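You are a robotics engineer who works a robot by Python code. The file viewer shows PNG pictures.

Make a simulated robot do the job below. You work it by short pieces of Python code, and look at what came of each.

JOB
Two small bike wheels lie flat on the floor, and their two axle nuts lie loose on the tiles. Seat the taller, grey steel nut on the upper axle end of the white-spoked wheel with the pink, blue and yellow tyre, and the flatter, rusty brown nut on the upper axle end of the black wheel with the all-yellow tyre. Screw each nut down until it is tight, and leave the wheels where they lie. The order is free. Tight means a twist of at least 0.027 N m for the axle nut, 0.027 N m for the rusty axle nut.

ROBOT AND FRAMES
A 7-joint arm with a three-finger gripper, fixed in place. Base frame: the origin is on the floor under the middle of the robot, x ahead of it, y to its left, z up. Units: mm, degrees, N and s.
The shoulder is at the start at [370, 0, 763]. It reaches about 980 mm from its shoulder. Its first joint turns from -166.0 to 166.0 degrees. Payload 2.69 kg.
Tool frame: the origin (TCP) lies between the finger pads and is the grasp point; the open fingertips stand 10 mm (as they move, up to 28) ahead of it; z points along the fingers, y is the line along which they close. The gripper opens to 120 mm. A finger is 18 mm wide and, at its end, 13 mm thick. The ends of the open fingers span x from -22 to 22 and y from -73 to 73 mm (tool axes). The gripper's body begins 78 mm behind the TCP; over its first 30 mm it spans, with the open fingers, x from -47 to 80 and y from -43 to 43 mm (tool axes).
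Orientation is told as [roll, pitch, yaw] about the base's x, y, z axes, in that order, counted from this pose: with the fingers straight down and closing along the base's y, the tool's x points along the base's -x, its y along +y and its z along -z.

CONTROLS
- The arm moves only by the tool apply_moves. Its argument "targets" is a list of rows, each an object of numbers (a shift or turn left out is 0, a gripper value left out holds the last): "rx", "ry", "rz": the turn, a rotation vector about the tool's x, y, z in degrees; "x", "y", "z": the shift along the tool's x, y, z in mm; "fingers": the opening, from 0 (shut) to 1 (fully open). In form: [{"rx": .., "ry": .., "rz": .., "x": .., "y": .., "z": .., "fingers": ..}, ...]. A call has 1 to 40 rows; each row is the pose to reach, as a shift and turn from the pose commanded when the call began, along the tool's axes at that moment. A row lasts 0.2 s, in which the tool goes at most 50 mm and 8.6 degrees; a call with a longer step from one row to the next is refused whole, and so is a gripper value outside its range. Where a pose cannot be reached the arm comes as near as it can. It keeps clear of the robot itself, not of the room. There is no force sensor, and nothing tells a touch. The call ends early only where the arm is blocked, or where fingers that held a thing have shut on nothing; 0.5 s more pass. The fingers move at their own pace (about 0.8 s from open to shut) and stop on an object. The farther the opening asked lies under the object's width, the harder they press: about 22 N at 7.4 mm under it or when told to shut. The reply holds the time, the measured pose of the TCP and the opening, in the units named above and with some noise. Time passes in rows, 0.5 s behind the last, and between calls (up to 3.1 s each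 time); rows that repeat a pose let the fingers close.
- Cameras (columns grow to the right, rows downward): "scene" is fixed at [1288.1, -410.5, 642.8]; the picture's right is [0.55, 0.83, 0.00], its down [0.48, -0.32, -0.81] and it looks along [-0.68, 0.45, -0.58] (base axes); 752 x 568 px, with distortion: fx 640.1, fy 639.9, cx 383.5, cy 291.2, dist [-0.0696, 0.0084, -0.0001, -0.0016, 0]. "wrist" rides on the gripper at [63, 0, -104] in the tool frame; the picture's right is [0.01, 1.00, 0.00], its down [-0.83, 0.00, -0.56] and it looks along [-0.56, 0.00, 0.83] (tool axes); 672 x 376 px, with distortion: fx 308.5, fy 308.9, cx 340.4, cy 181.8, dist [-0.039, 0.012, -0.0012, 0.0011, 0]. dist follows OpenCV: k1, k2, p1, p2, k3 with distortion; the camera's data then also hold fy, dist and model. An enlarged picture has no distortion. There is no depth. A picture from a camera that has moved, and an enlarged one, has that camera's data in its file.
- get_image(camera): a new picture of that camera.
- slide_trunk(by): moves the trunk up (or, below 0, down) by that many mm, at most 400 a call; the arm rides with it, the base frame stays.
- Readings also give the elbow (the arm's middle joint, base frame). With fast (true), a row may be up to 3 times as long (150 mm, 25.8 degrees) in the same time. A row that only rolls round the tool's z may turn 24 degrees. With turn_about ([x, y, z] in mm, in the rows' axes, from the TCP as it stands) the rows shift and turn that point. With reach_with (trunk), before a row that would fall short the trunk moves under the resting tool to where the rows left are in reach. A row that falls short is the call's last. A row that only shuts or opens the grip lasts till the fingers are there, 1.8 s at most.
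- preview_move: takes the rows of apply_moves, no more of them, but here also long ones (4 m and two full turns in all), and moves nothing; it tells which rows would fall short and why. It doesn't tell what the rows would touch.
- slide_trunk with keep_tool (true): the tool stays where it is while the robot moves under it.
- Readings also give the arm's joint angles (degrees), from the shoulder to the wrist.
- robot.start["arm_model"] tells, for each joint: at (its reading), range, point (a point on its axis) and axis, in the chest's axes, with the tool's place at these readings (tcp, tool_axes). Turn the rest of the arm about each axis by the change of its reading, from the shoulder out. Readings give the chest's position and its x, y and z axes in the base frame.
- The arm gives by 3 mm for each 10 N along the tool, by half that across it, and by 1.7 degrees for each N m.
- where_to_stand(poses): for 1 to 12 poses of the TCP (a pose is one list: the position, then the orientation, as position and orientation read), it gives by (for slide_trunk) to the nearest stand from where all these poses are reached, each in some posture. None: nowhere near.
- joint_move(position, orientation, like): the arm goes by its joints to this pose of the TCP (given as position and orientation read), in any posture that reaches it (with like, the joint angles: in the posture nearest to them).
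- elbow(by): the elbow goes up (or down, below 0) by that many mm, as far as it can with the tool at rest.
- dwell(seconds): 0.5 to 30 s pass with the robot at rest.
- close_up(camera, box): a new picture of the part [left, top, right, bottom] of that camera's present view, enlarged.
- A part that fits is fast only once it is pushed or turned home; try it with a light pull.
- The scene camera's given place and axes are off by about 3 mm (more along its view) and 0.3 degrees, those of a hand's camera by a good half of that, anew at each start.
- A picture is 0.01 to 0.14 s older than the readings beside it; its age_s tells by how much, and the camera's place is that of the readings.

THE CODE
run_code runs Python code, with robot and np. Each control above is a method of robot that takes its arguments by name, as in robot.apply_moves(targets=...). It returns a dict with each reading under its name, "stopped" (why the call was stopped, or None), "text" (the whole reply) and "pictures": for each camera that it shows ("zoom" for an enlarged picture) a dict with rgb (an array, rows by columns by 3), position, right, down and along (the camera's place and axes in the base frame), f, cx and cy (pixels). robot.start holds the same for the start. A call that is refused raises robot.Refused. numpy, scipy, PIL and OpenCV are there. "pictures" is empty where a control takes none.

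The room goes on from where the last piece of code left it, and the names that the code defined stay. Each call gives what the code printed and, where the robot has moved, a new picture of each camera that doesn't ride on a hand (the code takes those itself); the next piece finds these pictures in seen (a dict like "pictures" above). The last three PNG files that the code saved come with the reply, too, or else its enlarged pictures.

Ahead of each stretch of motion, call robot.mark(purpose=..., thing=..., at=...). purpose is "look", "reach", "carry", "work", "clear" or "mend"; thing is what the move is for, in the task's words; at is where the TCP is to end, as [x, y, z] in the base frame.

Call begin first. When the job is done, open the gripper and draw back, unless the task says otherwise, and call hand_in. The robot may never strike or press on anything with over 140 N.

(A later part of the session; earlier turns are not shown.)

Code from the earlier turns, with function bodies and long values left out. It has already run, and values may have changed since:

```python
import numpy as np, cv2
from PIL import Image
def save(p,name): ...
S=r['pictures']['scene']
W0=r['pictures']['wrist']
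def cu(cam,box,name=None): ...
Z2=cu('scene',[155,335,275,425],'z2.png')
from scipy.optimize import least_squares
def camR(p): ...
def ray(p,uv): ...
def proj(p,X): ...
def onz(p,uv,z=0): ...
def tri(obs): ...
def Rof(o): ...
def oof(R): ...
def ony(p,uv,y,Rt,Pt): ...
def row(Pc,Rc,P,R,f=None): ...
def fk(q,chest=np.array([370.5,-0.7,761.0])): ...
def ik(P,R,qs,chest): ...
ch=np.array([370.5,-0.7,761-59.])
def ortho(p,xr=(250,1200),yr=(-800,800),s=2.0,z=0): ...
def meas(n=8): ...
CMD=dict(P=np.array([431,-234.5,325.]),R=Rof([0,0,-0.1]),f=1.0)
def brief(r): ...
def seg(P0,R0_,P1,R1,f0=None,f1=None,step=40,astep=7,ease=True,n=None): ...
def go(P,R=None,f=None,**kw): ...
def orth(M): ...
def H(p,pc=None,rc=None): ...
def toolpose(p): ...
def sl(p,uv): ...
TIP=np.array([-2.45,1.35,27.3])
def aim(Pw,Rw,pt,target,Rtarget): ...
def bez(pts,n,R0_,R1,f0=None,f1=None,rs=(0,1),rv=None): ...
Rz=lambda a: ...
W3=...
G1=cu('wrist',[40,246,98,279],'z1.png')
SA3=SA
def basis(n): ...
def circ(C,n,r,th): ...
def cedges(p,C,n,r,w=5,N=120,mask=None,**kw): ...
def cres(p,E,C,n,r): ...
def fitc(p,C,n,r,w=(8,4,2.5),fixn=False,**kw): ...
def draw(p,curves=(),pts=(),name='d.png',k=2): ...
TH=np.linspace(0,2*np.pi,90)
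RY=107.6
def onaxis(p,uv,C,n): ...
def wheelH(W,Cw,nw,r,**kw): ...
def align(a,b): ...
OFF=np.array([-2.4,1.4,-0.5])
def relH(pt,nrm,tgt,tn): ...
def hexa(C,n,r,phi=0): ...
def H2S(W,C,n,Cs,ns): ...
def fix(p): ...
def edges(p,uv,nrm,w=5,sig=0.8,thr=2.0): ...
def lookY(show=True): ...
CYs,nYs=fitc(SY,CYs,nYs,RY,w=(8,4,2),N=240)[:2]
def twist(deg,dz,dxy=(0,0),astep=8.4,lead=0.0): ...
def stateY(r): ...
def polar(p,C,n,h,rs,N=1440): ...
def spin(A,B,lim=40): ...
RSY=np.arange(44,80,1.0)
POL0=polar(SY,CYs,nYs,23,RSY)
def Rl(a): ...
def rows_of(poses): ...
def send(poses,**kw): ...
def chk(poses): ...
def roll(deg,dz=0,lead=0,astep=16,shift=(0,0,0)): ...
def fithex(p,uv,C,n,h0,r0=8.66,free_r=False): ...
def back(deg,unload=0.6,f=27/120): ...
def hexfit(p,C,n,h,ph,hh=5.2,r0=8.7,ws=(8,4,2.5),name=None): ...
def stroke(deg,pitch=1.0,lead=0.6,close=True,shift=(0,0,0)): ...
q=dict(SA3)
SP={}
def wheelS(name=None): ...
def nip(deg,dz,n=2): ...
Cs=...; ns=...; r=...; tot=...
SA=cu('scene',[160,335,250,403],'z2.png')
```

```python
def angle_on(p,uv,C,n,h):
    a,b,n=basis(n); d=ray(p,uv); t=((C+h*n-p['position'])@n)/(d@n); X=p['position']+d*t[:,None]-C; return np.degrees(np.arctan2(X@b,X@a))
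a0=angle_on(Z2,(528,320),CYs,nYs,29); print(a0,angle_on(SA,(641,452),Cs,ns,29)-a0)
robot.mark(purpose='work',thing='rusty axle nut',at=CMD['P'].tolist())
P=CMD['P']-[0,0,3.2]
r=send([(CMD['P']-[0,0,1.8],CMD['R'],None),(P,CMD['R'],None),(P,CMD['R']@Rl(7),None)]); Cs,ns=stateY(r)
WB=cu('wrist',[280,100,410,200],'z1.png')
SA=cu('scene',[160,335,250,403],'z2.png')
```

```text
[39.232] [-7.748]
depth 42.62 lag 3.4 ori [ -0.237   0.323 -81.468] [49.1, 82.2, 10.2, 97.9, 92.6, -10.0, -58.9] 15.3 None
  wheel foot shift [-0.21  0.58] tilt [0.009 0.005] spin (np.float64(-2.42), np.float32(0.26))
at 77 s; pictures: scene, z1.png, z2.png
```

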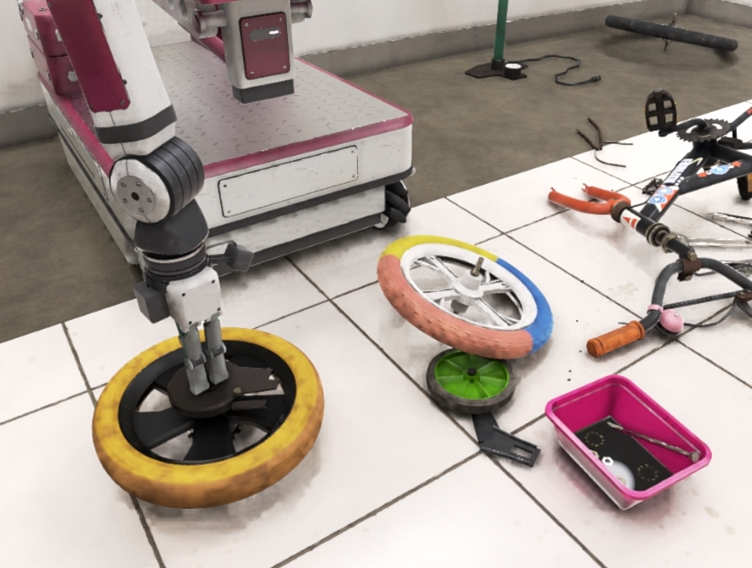

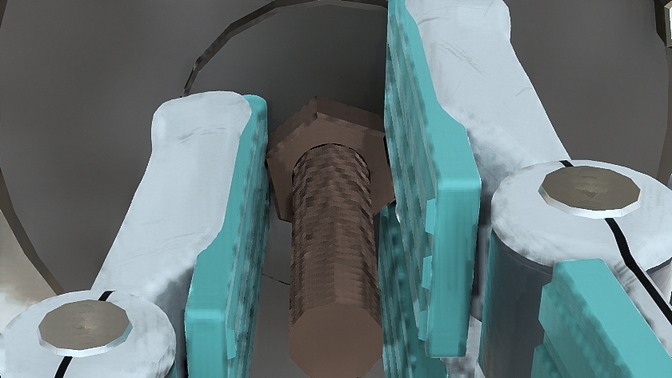

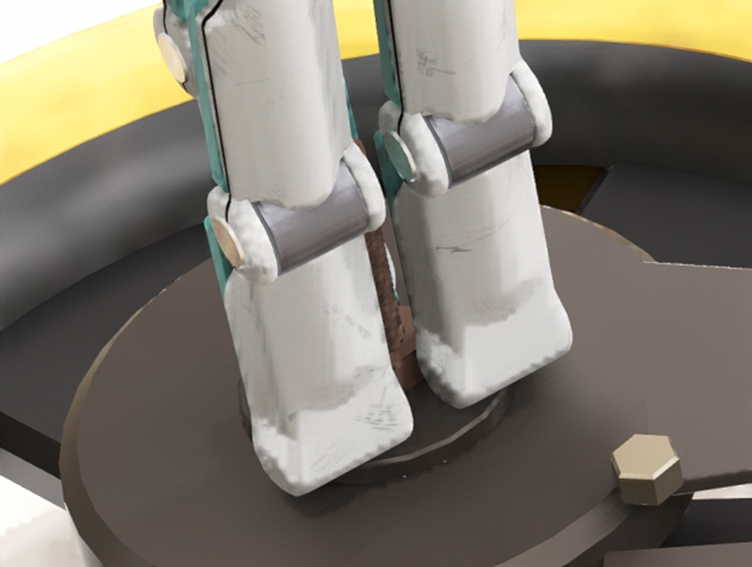

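```python
P=CMD['P']+[-0.5,-0.3,4.2]
robot.mark(purpose='work',thing='rusty axle nut',at=P.tolist())
r=go(P,step=2.5); Cs,ns=stateY(r)
WB=cu('wrist',[280,100,410,200],'z1.png')
# grey nut and its surroundings from the pictures taken so far
top=[(261,177),(326,177),(384,211),(381,246),(316,247),(260,213)]
for z in (9,10,11,12):
    T=onz(G1,top,z); print(z,T.mean(0),np.linalg.norm(T-T.mean(0),axis=1), np.degrees(np.arctan2(*(T-T.mean(0))[:,1::-1].T)),T[2]-onz(G1,(421,169),0)[0])
for z in (60,70,80): print(z,onz(S,[(546,408),(617,376),(711,455),(638,499)],z))
print(onz(S,[(622,509)],0))
print('grip',tri([(S,(594,347)),(W3,(108,300))]))
print('green',tri([(S,(471,371)),(W3,(157,251))]))
Image.fromarray(ortho(W3,xr=(500,1150),yr=(-50,550),s=0.8)).save('o.png')
```

```text
depth 42.3 lag -0.49 ori [ -0.311   0.381 -81.454] [49.0, 82.0, 10.1, 98.1, 92.4, -9.9, -58.6] 15.3 None
  wheel foot shift [0.404 5.21 ] tilt [ 0.    -0.038] spin (np.float64(-7.76), np.float32(0.22))
9 [915.197 196.859   9.   ] [8.6   8.752 8.699 8.552 8.969 8.553] [ -30.331  -91.546 -148.6    150.398   87.68    31.267] [-0.948 -3.106  9.   ]
10 [914.618 195.062  10.   ] [8.571 8.723 8.67  8.523 8.939 8.524] [ -30.331  -91.546 -148.6    150.398   87.68    31.267] [-1.502 -4.887 10.   ]
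11 [914.039 193.266  11.   ] [8.542 8.694 8.641 8.494 8.908 8.496] [ -30.331  -91.546 -148.6    150.398   87.68    31.267] [-2.056 -6.669 11.   ]
12 [913.461 191.469  12.   ] [8.514 8.664 8.612 8.466 8.878 8.467] [ -30.331  -91.546 -148.6    150.398   87.68    31.267] [-2.61 -8.45 12.  ]
60 [[ 930.628   72.644   60.   ]
 [ 942.301  194.458   60.   ]
 [1096.708  179.73    60.   ]
 [1086.924   57.64    60.   ]]
70 [[ 936.762   64.354   70.   ]
 [ 948.235  184.078   70.   ]
 [1099.992  169.602   70.   ]
 [1090.376   49.608   70.   ]]
80 [[ 942.896   56.064   80.   ]
 [ 954.168  173.698   80.   ]
 [1103.276  159.475   80.   ]
 [1093.827   41.575   80.   ]]
[[1064.507   78.429    0.   ]]
grip (array([850.081, 267.435,   9.998]), [np.float64(0.7653823318336102), np.float64(0.7653823318335458)])
green (array([796.879,  65.59 ,  25.945]), [np.float64(1.0270705368013398), np.float64(1.0270705368013326)])
at 79 s; pictures: scene, z1.png, o.png
```

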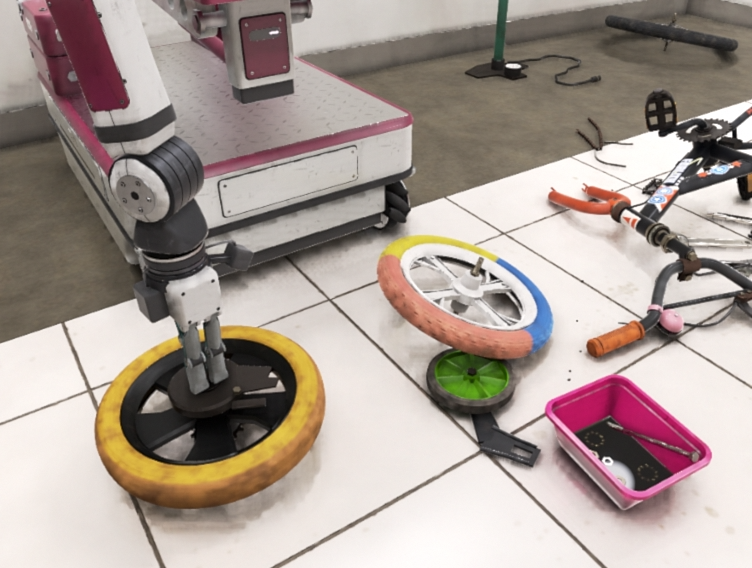

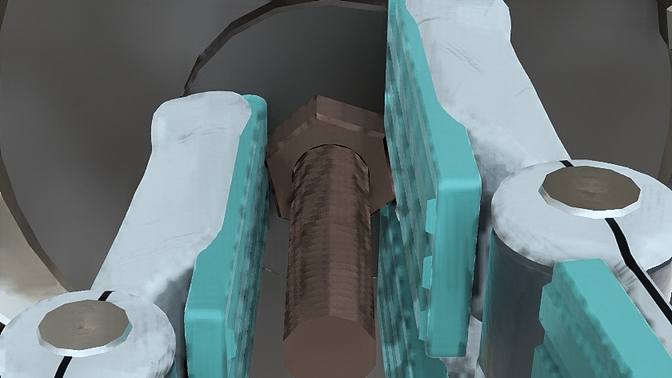

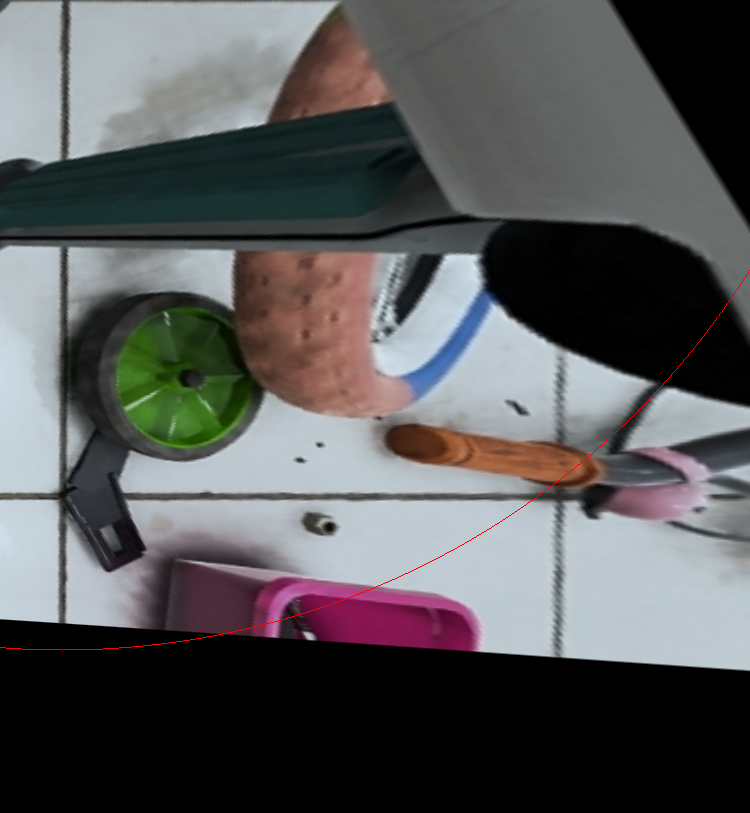

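```python
Cs,ns=wheelS('z1.png'); print(Cs-CYs); Cs,ns=wheelS(); print(Cs-CYs); lookY(); brief(r)
SA=cu('scene',[160,335,250,403],'z2.png')
```

```text
wheel foot shift [0.396 5.211] tilt [ 0.    -0.038] spin (np.float64(-7.77), np.float32(0.22))
[0.426 2.    0.16 ]
  wheel foot shift [0.391 5.214] tilt [ 0.    -0.038] spin (np.float64(-7.76), np.float32(0.22))
[0.422 2.001 0.157]
pose [ 699.608 -277.596  143.984] [ -0.303   0.382 -81.46 ] tipH free [ -3.495   1.576 -11.957] [-0.032 -0.011 -0.999] fixed [  3.154   2.497 -11.956] [ 0.007 -0.005 -1.   ] 137 0.07 0.48
t 78.8 pos [700.6, -279.1, 143.8] ori [-0.3, 0.4, -81.3] w 15.3 q [49.0, 82.0, 10.1, 98.1, 92.4, -9.9, -58.6] stop None | cmd [ 698.843 -278.452  145.633] [ -0.113  -0.008 -81.4  ]
at 79 s; pictures: z1.png, z2.png
```

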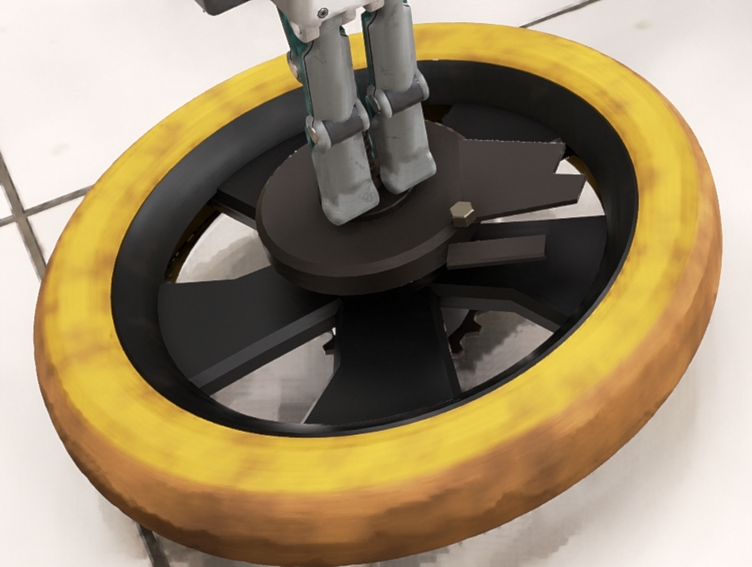

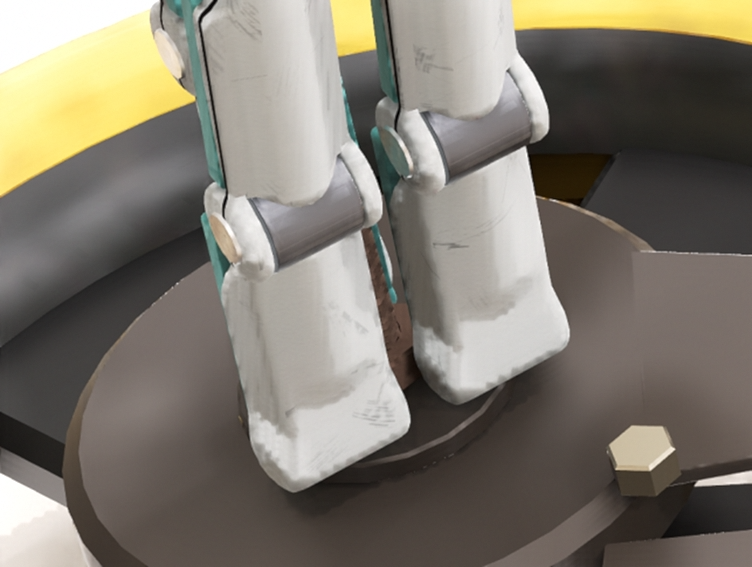

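```python
P0_=CMD['P']-[0,0,1.5]; P=P0_+[0,4.2,0]
robot.mark(purpose='mend',thing='black wheel with the yellow tyre',at=P.tolist())
r=send([(P0_,CMD['R'],None),(P0_+[0,0.8,0],CMD['R'],None),(P0_+[0,2.5,0],CMD['R'],None),(P,CMD['R'],None)]); Cs,ns=stateY(r); print(Cs-CYs)
WB=cu('wrist',[280,100,410,200],'z1.png')
SA=cu('scene',[160,335,250,403],'z2.png')
```

```text
depth 42.05 lag 1.26 ori [ -0.279   0.398 -81.44 ] [48.9, 82.0, 10.2, 98.6, 88.9, -10.0, -54.9] 15.3 None
  wheel foot shift [0.276 5.524] tilt [-0.003 -0.008] spin (np.float64(-2.65), np.float32(0.26))
[-0.008  4.846 -0.036]
at 81 s; pictures: scene, z1.png, z2.png
```

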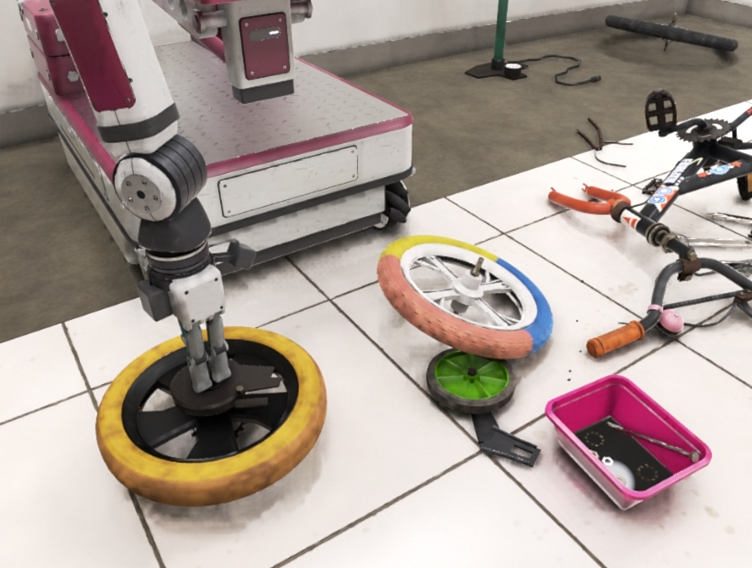

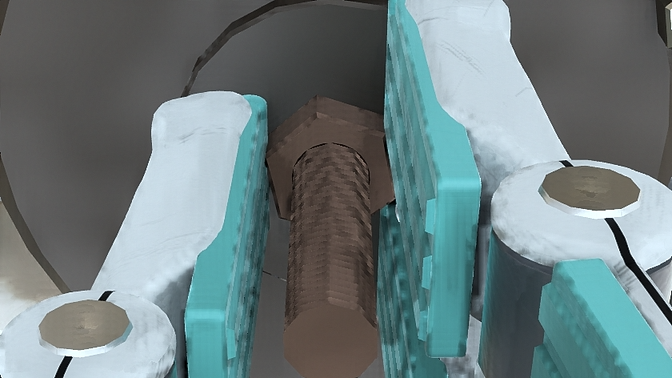

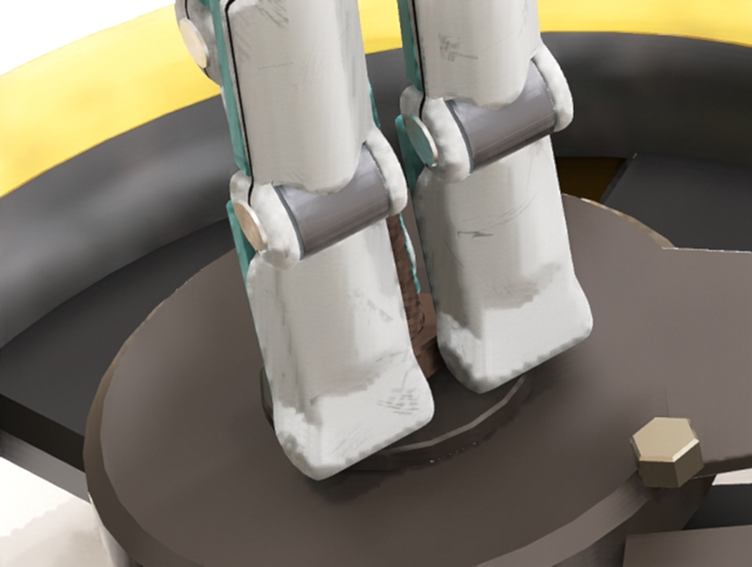

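```python
Pa=CMD['P']+[0.2,0.6,0.8]; Pb=Pa+[0,0,65]
robot.mark(purpose='clear',thing='rusty axle nut',at=Pb.tolist())
poses=[(Pa,CMD['R'],None),(Pa,CMD['R'],30/120)]+seg(Pa,CMD['R'],Pb,CMD['R'],step=22)
r=send(poses); brief(r); Cs,ns=wheelS('z1.png'); print(Cs-CYs)
SA=cu('scene',[178,351,238,396],'z2.png'); print(hexfit(SA,Cs,ns,27.4,-11))
CY1,nY1=Cs,ns
SW=cu('scene',[372,225,560,367],'z3.png')
```

```text
t 82.9 pos [702.4, -274.9, 208.7] ori [0.1, 0.1, -81.4] w 29.6 q [50.6, 73.0, 12.5, 106.5, 94.8, -11.8, -60.4] stop None | cmd [ 699.043 -273.652  209.933] [ -0.113  -0.008 -81.4  ]
  wheel foot shift [0.311 5.543] tilt [ 0. -0.] spin (np.float64(-2.59), np.float32(0.32))
[ 0.34   5.537 -0.035]
(array([27.446, -8.994]), np.float64(0.1715251470513054))
at 83 s; pictures: scene, z1.png, z2.png, z3.png
```

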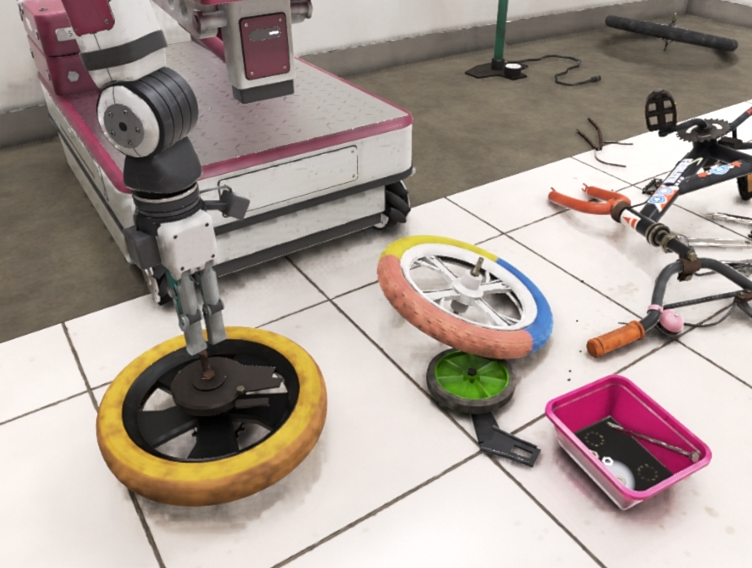

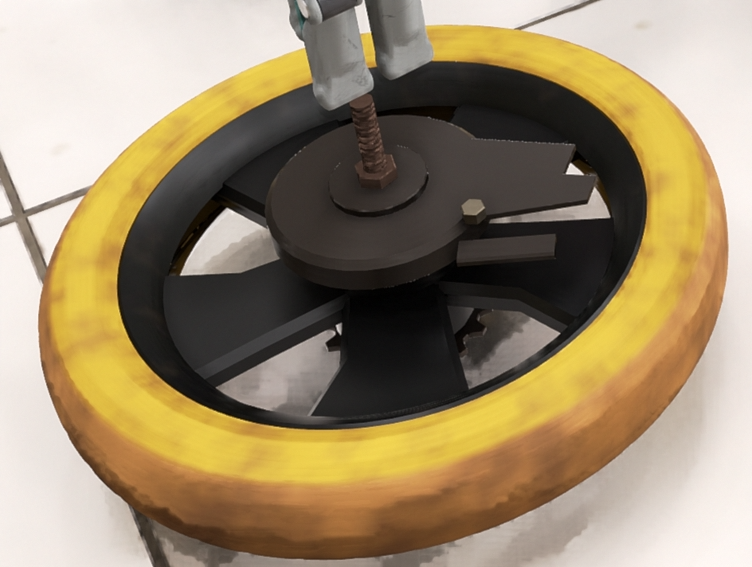

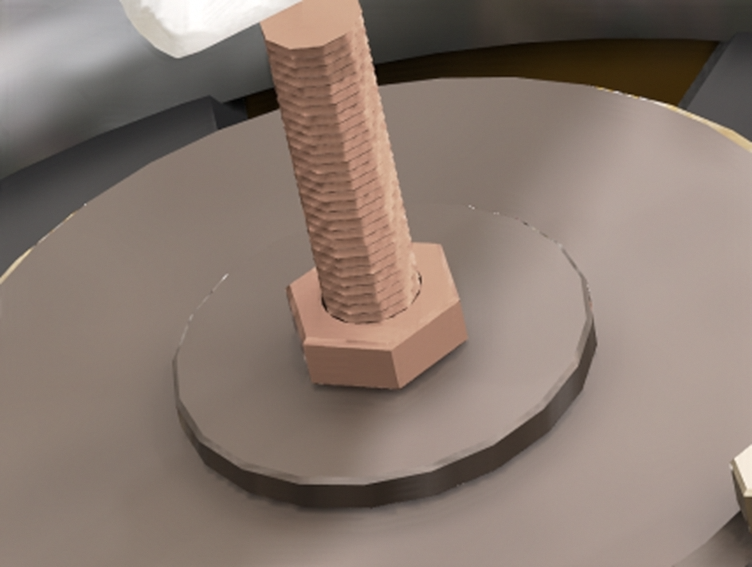

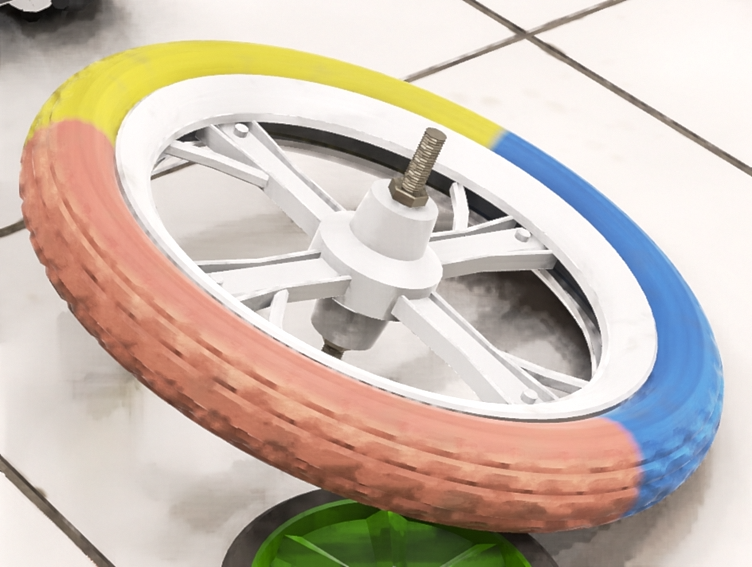

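```python
E=np.array([(116,155),(215,73),(400,108),(560,190),(657,340),(540,418),(300,349),(172,260)],float)
RW=108
s=least_squares(lambda x:cres(SW,E,x[:3],[x[3],x[4],1],RW),[690,140,85,0,0.45],x_scale=[1,1,1,.01,.01]); print(s.x,s.fun)
CWs,nWs,E,e=fitc(SW,s.x[:3],basis([s.x[3],s.x[4],1])[2],RW,w=(4,3,2),N=240); print(CWs,nWs,e,np.degrees(np.arccos(nWs[2])))
for uv in ((435,133),(409,189),(333,350)): 
    h,d=onaxis(SW,uv,CWs,nWs); print(h,d,CWs+h*nWs)
draw(SW,[circ(CWs,nWs,RW,TH),np.array([CWs-90*nWs,CWs+80*nWs])],[E],'z1.png')
SWa=cu('scene',[446,248,506,293],'z2.png')
```

```text
[711.23  126.858 103.79    0.135   0.297] [-1.072  2.466 -4.845  4.903 -3.434  2.878 -2.608  1.727]
[709.858 127.677 102.088] [0.135 0.288 0.948] 0.32427932163323625 18.571144691217448
44.96324820849421 0.32638086091811047 [715.937 140.643 144.71 ]
20.010790747483025 0.10385882561415286 [712.564 133.448 121.056]
-55.94804831128034 0.14001590614398302 [702.295 111.544  49.053]
at 83 s; pictures: z1.png, z2.png
```

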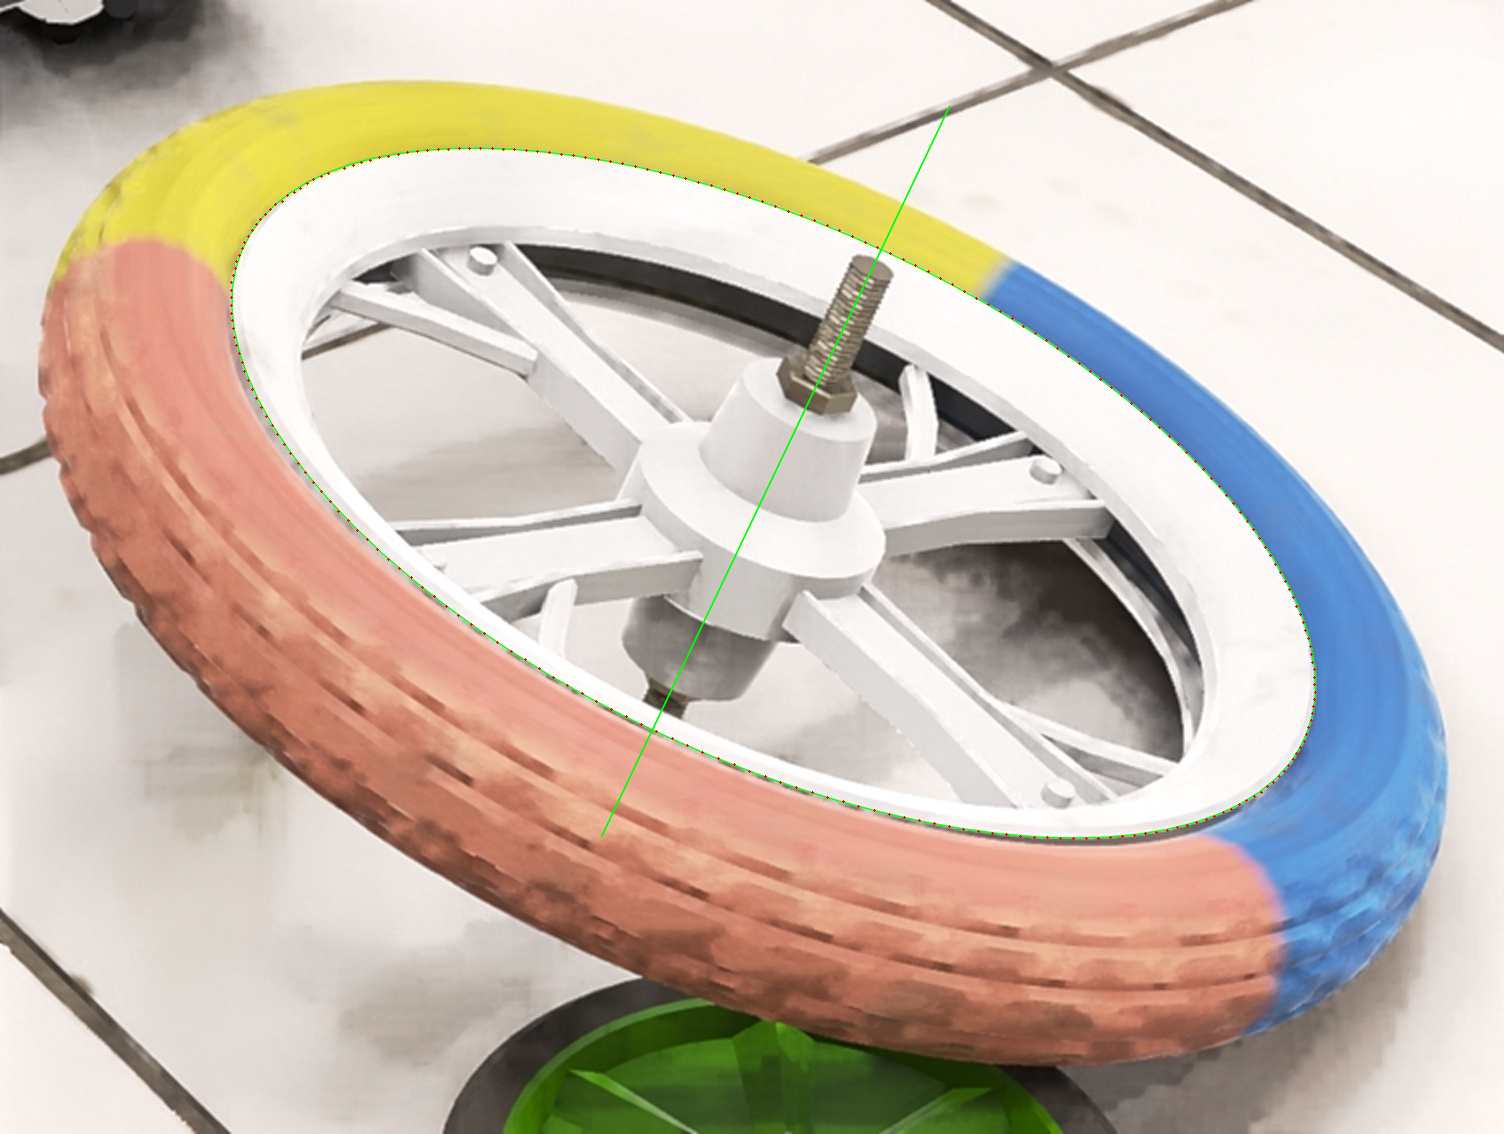

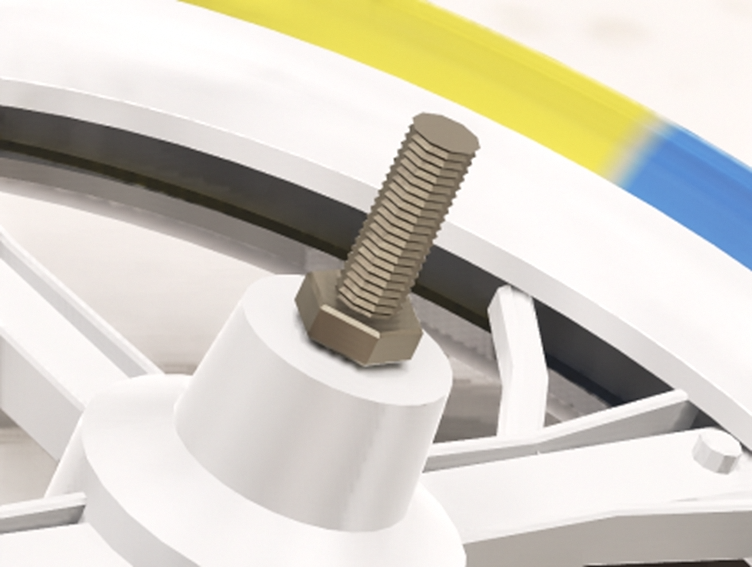

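```python
R=Rof([0.1,0.1,-30]); P=np.array([917,198,128.])
path=bez([CMD['P'],CMD['P']+[30,40,45],P+[-25,-50,130],P],17,CMD['R'],R,30/120,25/120)
if chk(path):
    robot.mark(purpose='reach',thing='grey axle nut',at=P.tolist())
    r=send(path); brief(r)
    W5=robot.get_image(camera='wrist')['pictures']['wrist']; save(W5,'w.png'); Pw,Rw=toolpose(W5); print(Pw,oof(Rw))
    u=proj(W5,[(919,196,5)])[0]; print(u)
    WB=cu('wrist',[int(u[0]-32),int(u[1]-18),int(u[0]+32),int(u[1]+18)],'z1.png')
    SA=cu('scene',[520,290,690,418],'z2.png')
```

```text
n 17 max step 37.30969348921564 3.449690826329259
every row is in reach
t 86.6 pos [916.7, 198.8, 129.6] ori [0.1, 0.3, -29.7] w 24.0 q [1.6, 99.4, 40.6, 61.5, 109.0, -42.5, -94.6] stop None | cmd [917. 198. 128.] [  0.1   0.1 -30. ]
[916.089 198.882 129.969] [ -0.088   0.302 -29.845]
[338.438  85.876]
at 87 s; pictures: scene, w.png, z1.png, z2.png
```

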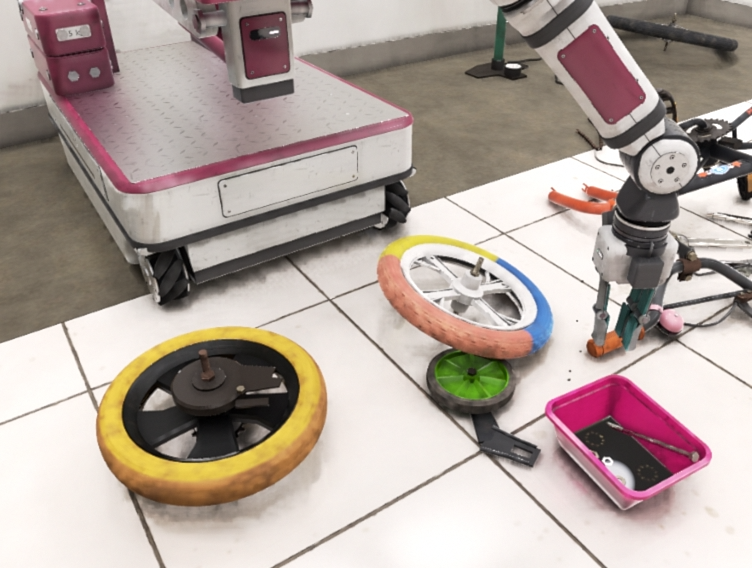

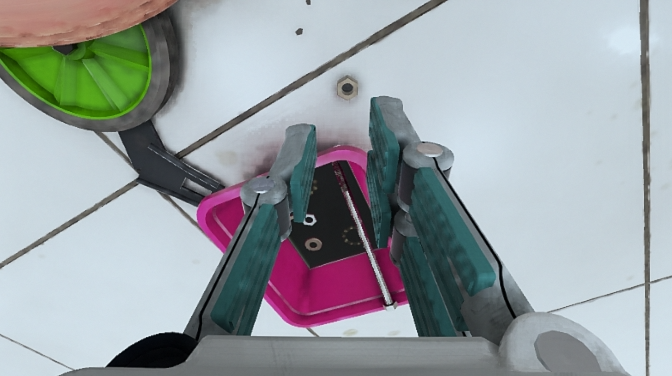

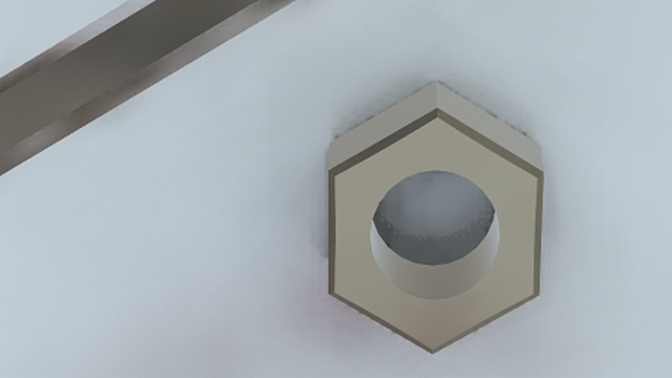

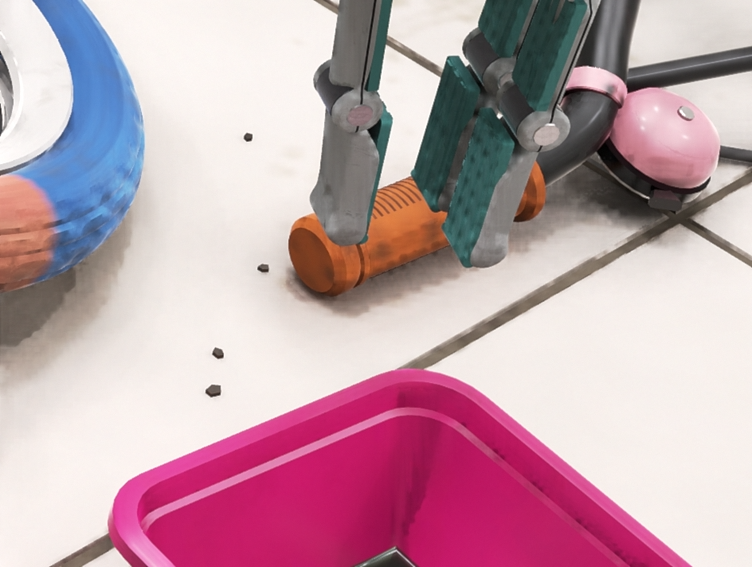

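```python
c=[(438,107),(544,171),(540,295),(433,354),(328,293),(329,170)]
for z in (7,8,9,10):
    T=onz(WB,c,z); print(z,T.mean(0),np.linalg.norm(T-T.mean(0),axis=1), np.degrees(np.arctan2(*(T-T.mean(0))[:,1::-1].T)),T[0]-onz(WB,(437,82),0)[0])
T=onz(WB,[(370,234),(500,234),(435,170),(435,300)],9); print(np.linalg.norm(T[0]-T[1]),np.linalg.norm(T[2]-T[3]))
# tub rim outline from the scene (far edge) and wrist, at several heights, in the hand frame
rimS=[(120,492),(200,455),(300,410),(380,375),(400,370),(420,369),(445,375),(470,389),(550,455),(650,535)]
rimW=[(197,212),(203,200),(222,190),(245,182),(320,153),(335,146),(345,145),(358,148),(366,153)]
for z in (60,70,80):
    print(z); print(((onz(SA,rimS,z)-Pw)@Rw)[:,:2].T); print(((onz(W5,rimW,z)-Pw)@Rw-OFF)[:,:2].T)
print((onz(WB,c,8.3).mean(0)-Pw)@Rw-OFF)
```

```text
7 [923.877 200.93    7.   ] [8.741 8.729 8.767 8.761 8.762 8.714] [ 150.006   90.38    30.057  -29.868  -90.1   -149.939] [-0.109 -0.012  7.   ]
8 [923.605 201.058   8.   ] [8.703 8.691 8.728 8.723 8.723 8.676] [ 150.006   90.38    30.057  -29.868  -90.1   -149.939] [-0.348  0.097  8.   ]
9 [923.332 201.186   9.   ] [8.664 8.653 8.69  8.684 8.685 8.637] [ 150.006   90.38    30.057  -29.868  -90.1   -149.939] [-0.587  0.206  9.   ]
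10 [923.06  201.315  10.   ] [8.626 8.614 8.651 8.646 8.646 8.599] [ 150.006   90.38    30.057  -29.868  -90.1   -149.939] [-0.826  0.315 10.   ]
9.137280589252304 9.14252489755787
60
[[-67.878 -54.409 -37.51  -23.957 -22.162 -22.13  -25.282 -31.9   -61.307 -94.905]
 [-98.272 -70.177 -33.993  -4.189   2.795   9.15   15.885  21.232  34.297  50.073]]
[[ -77.838  -66.826  -58.025  -51.247  -28.727  -23.704  -22.967  -25.018  -28.545]
 [-105.364  -98.217  -82.703  -65.479  -13.689   -4.1      2.181   10.421   15.658]]
70
[[ -77.407  -64.169  -47.56   -34.24   -32.476  -32.444  -35.542  -42.046  -70.949 -103.97 ]
 [-102.492  -74.88   -39.316  -10.023   -3.159    3.087    9.706   14.961   27.802   43.307]]
[[-69.62  -59.24  -50.943 -44.555 -23.327 -18.592 -17.897 -19.83  -23.155]
 [-99.399 -92.662 -78.038 -61.803 -12.984  -3.945   1.976   9.743  14.679]]
80
[[ -86.936  -73.929  -57.61   -44.522  -42.789  -42.757  -45.802  -52.192  -80.591 -113.035]
 [-106.712  -79.582  -44.639  -15.858   -9.113   -2.977    3.527    8.691   21.307   36.542]]
[[-61.403 -51.654 -43.862 -37.863 -17.927 -13.48  -12.827 -14.643 -17.765]
 [-93.435 -87.107 -73.374 -58.126 -12.279  -3.79    1.77    9.065  13.7  ]]
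[ -3.588   4.408 122.131]
at 87 s; pictures: none, as the robot has not moved
```

```python
nutG=np.array([923.6,201.1,0]); Rg=Rof([0,-6.5,-28])
Pg,_=aim(Pw,Rw,TIP,nutG+[0,0,7.5],Rg); Rg=Rof([0.1,-6.5,-28])
up=-Rg[:,2]; ax=Rg[:,0]
Pm=Pg+up*68+ax*5
poses=seg(CMD['P'],CMD['R'],Pm,Rg,n=3,ease=False)+[(Pg+up*h+ax*o,Rg,None) for h,o in ((52,5),(36,4),(21,2.6),(9,1.2),(2.5,0.3),(0,0))]
print(Pg,Pm); print(robot.preview_move(targets=rows_of(poses+[(Pg-[0,0,6],Rg,None)]))['text'])
if chk(poses):
    robot.mark(purpose='reach',thing='grey axle nut',at=Pg.tolist())
    r=send(poses); brief(r)
    W6=robot.get_image(camera='wrist')['pictures']['wrist']; save(W6,'w.png'); Pw,Rw=toolpose(W6); print(Pw,oof(Rw),Pw+Rw@TIP)
    WB=cu('wrist',[305,118,385,166],'z1.png')
    SA=cu('scene',[550,320,690,425],'z2.png')
```

```text
[919.    201.62   32.378] [907.761 207.461  99.374]
every row is in reach
n 9 max step 16.031219541881416 2.2986850319940415
every row is in reach
t 88.7 pos [917.3, 201.2, 30.8] ori [0.1, -6.5, -28.0] w 24.0 q [-6.5, 113.1, 38.8, 42.0, 104.8, -38.2, -96.3] stop None | cmd [919.    201.62   32.378] [  0.1  -6.5 -28. ]
[917.464 200.891  32.499] [  0.087  -6.499 -28.118] [922.992 199.514   5.654]
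at 89 s; pictures: scene, w.png, z1.png, z2.png
```

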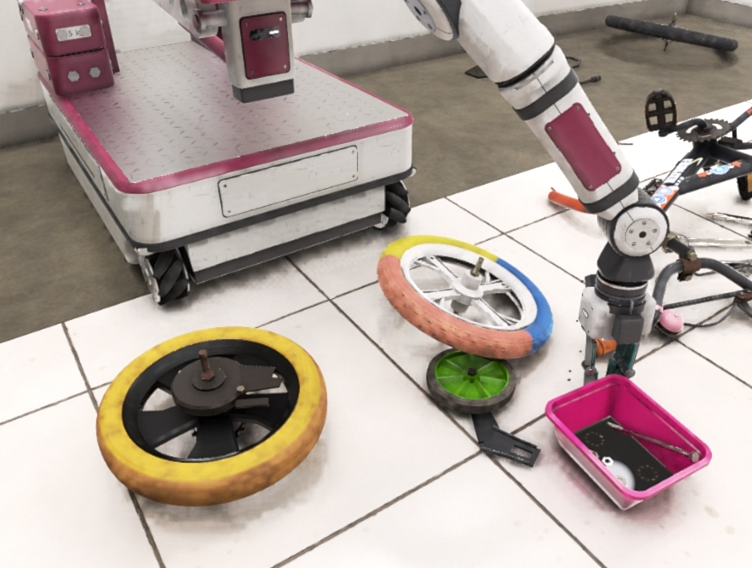

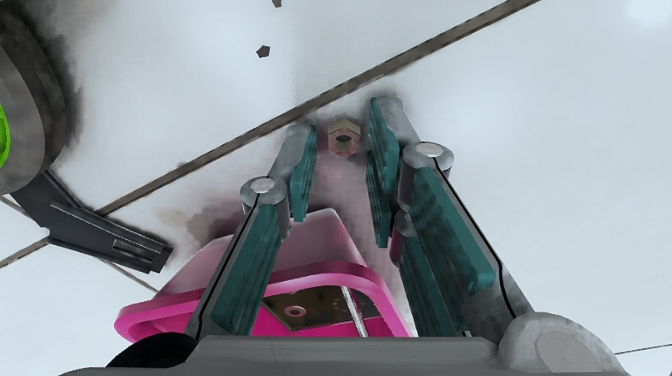

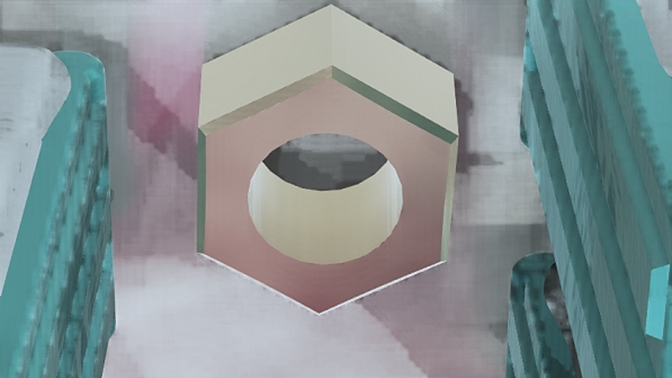

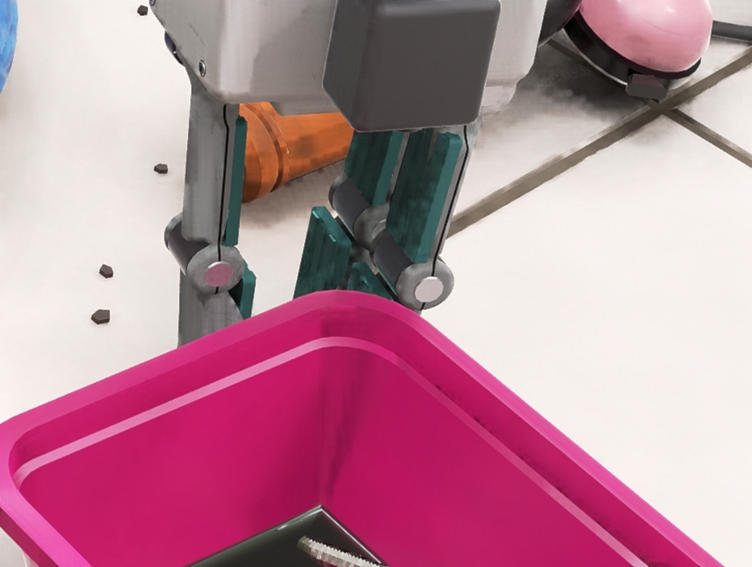

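```python
dn=Rw.T@[0,0,-1.]
cc=np.array([(332,66),(458,136),(447,261),(319,315),(196,252),(198,126)],float); cb=np.array([(331,4),(454,73),(201,65)],float)
def nutfit(p,cc,cb,n0,R_=8.66,freen=False):
    a,b,n0=basis(n0)
    def f(x):
        n=basis(n0+x[5]*a+x[6]*b)[2] if freen else n0
        T=hexa(x[:3]-x[4]*n,n,R_,x[3]); B=hexa(x[:3],n,R_,x[3])
        return np.r_[(proj(p,T)-cc).ravel(),(proj(p,B[[0,1,5]])-cb).ravel()]
    s=least_squares(f,[-2,1.4,33,0,7,0,0],x_scale=[1,1,1,1,1,.01,.01]); return s.x,s.fun
x,f=nutfit(H(WB),cc,cb,dn); print(x,f,dn,'world',Pw+Rw@x[:3])
print('tip above floor',(x[:3]-TIP)@dn)
C,n,E,e=fitc(H(WB),x[:3]-8*dn,dn,4.57,fixn=True); print(C,(x[:3]-C)@dn,e)
print(onz(SA,[(340,290)],60),onz(cu('scene',[520,290,690,418],'z1.png'),[(420,369)],60))
```

```text
[-0.153  1.982 31.03   1.957  7.019  0.     0.   ] [ 0.34  -0.894  0.975 -0.174 -0.002 -0.583 -0.601  0.271  0.012  0.275 -0.069  0.989 -0.101  0.03  -1.122  0.399  0.503 -0.288] [ 0.113 -0.002  0.994] world [921.652 200.954   1.689]
tip above floor 3.9652989986276146
[-1.638  1.993 24.853] 6.305588468415978 0.1890732148958867
[[937.894 193.841  60.   ]] [[939.464 195.896  60.   ]]
at 89 s; pictures: z1.png
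```

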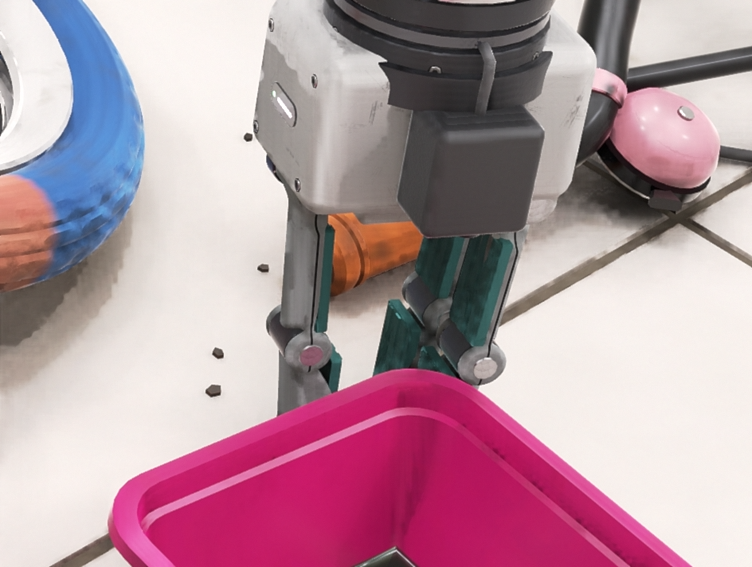

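```python
P=CMD['P']+CMD['R']@np.array([1.4,0.6,0.45]); R=CMD['R']
robot.mark(purpose='reach',thing='grey axle nut',at=P.tolist())
r=send([(P,R,None),(P,R,0.0)]); brief(r)
WB=cu('wrist',[305,118,385,166],'z1.png')
SA=cu('scene',[520,290,690,418],'z2.png')
# white wheel scale from earlier wrist views
for name,p in (('a',W3),('b',W0)):
    q=dict(p); Pq,Rq=toolpose(p); q['position']=p['position']-Rq@OFF
    cur=[]
    for k in (1.0,1.05,1.1):
        C=SW['position']+k*(CWs-SW['position']); cur.append(circ(C,nWs,108*k,TH))
    if name=='a':
        q['rgb']=p['rgb'][250:345,100:320]; q['cx']-=100; q['cy']-=250; draw(q,cur,name='z3.png',k=6)
```

```text
t 89.4 pos [917.1, 203.5, 31.1] ori [0.0, -6.5, -28.0] w 15.5 q [-6.7, 113.2, 39.0, 41.7, 104.9, -38.4, -96.4] stop None | cmd [918.098 202.779  31.773] [  0.1  -6.5 -28. ]
at 89 s; pictures: scene, z1.png, z2.png, z3.png
```

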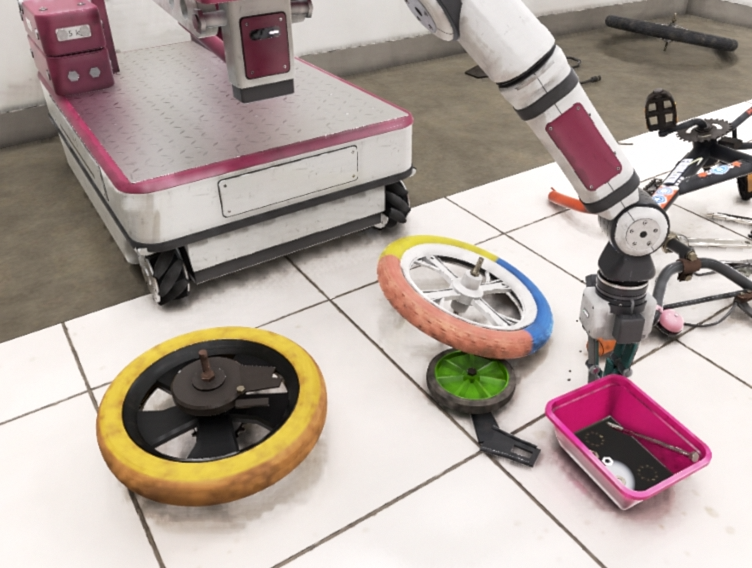

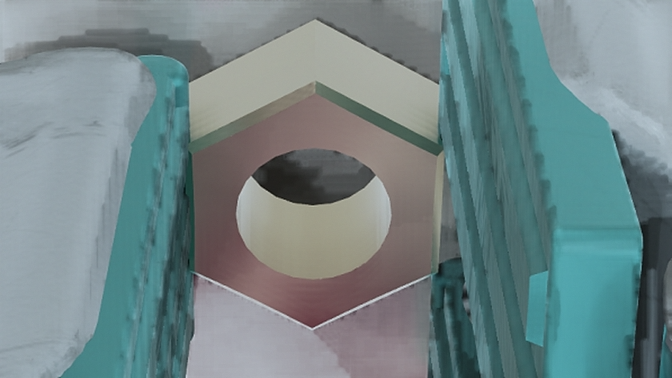

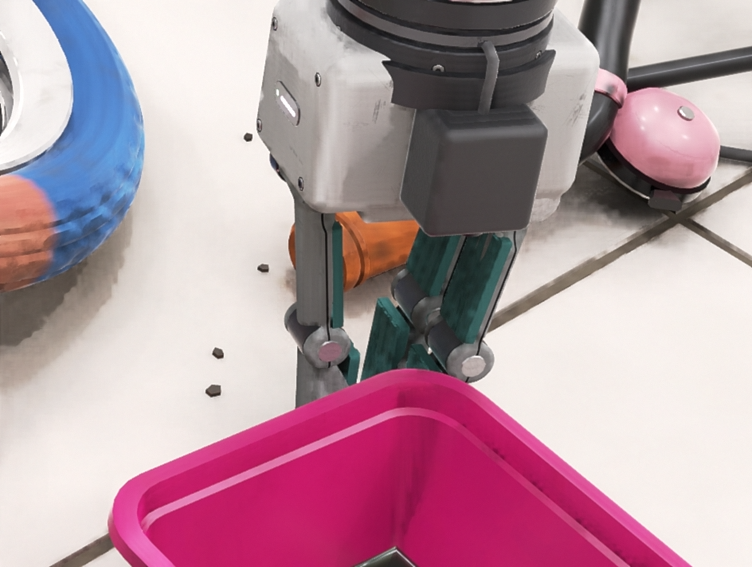

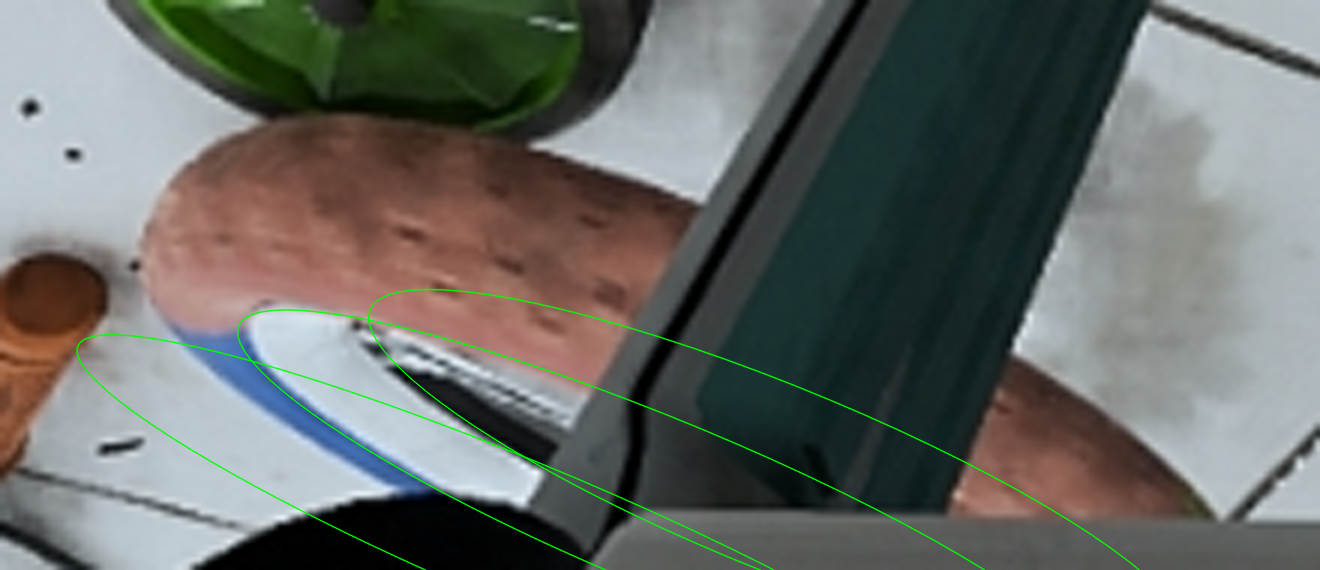

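```python
RW=113.0
CWs,nWs,E,e=fitc(SW,SW['position']+1.046*(CWs-SW['position']),nWs,RW,w=(4,3,2),N=240)
HW,d=onaxis(SWa,(446,133),CWs,nWs); print(CWs,nWs,HW,d,CWs+HW*nWs)
nWw=basis(nWs+[0.007,0.001,0])[2]; tipW=CWs+HW*nWs+[-1,0,1.5]
cc=np.array([(315,81),(445,148),(437,273),(313,330),(189,269),(186,143)],float); cb=np.array([(317,18),(441,84),(188,81)],float)
x,f=nutfit(H(WB),cc,cb,dn); print(x,f)
C,n,E,e=fitc(H(WB),x[:3]-7.6*dn,dn,4.53); print(C,n,e)
gB=x[:3].copy(); gN=dn.copy()
def Rwhite(yaw,nH=None):
    nH=gN if nH is None else nH
    Rv=Rof([0,0,yaw])@align(nH,[0,0,1]); return align([0,0,1],nWw)@Rv
def simq(poses,q,every=1):
    out=[]
    for P,R,_ in poses:
        q,e=ik(P,R,q,ch); out.append(np.r_[q,e])
    return np.array(out)
qn=np.array(r['joint angles'])
for yaw in (0,90):
    R=Rwhite(yaw); P=tipW+24*nWw-R@(gB-OFF)
    up=-CMD['R'][:,2]; ax=CMD['R'][:,0]
    path=bez([CMD['P'],CMD['P']+up*150+ax*8,P+[110,25,70],P],16,CMD['R'],R,rs=(0.22,1))
    Q=simq(path,qn); print(yaw,P,Q[-1])
    tw=[(tipW-20*nWw-Rwhite(yaw-a)@(gB-OFF),Rwhite(yaw-a),None) for a in range(0,331,10)]
    print(simq(tw,Q[-1][:7])[::3].round(0))
```

```text
[683.088 152.593  77.055] [0.135 0.288 0.948] 47.011273517632425 0.18955759911655456 [689.444 166.149 121.618]
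[-1.031  1.353 31.037  0.447  7.15   0.     0.   ] [ 1.962 -0.399  0.78  -0.102  1.139 -1.118 -1.302 -0.9   -1.396  0.248 -0.791  2.02  -0.911  0.001 -0.919  0.008  1.312  0.17 ]
[-1.858  1.303 23.33 ] [0.109 0.004 0.994] 0.15230383134451797
0 [694.137 182.231 175.966] [-10.697  84.413  28.688 104.809  89.358 -44.139 -71.638   0.   ]
[[-11.  90.  26. 101.  85. -42. -70.   0.]
 [-12.  91.  27.  99.  90. -46. -43.   0.]
 [-13.  91.  28.  96.  96. -48. -19.   0.]
 [-13.  92.  28.  93. 102. -49.   5.   0.]
 [-13.  92.  27.  91. 108. -48.  29.   0.]
 [-13.  91.  25.  90. 114. -44.  53.   0.]
 [-14.  89.  21.  92. 120. -38.  79.   0.]
 [-17.  86.  16.  94. 126. -29. 105.   0.]
 [-23.  84.   8.  97. 136. -19. 130.   0.]
 [-30.  83.   1. 100. 149. -11. 151.   0.]
 [-36.  83.  -4. 102. 164.  -6. 172.   0.]
 [-18.  83.   5. 103. 164.  -4. 172.  64.]]
90 [696.371 180.07  176.29 ] [   1.714   88.645   37.236  103.846   90.005  -47.047 -172.       0.117]
[[   2.   93.   34.  100.   87.  -45. -171.    0.]
 [   1.   94.   35.  102.   80.  -47. -136.    0.]
 [   1.   95.   37.  103.   76.  -52. -103.    0.]
 [   1.   97.   39.  101.   76.  -58.  -73.    0.]
 [   1.  100.   42.   99.   78.  -64.  -46.    0.]
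 [   1.  102.   44.   96.   81.  -68.  -20.    0.]
 [   2.  103.   46.   93.   83.  -70.    6.    0.]
 [   4.  104.   48.   91.   86.  -71.   32.    0.]
 [   7.  105.   49.   90.   87.  -71.   59.    0.]
 [   9.  106.   50.   92.   86.  -69.   88.    0.]
 [  13.  106.   51.   94.   83.  -67.  118.    0.]
 [  15.  107.   51.   97.   78.  -67.  150.    0.]]
at 89 s; pictures: none, as the robot has not moved
```

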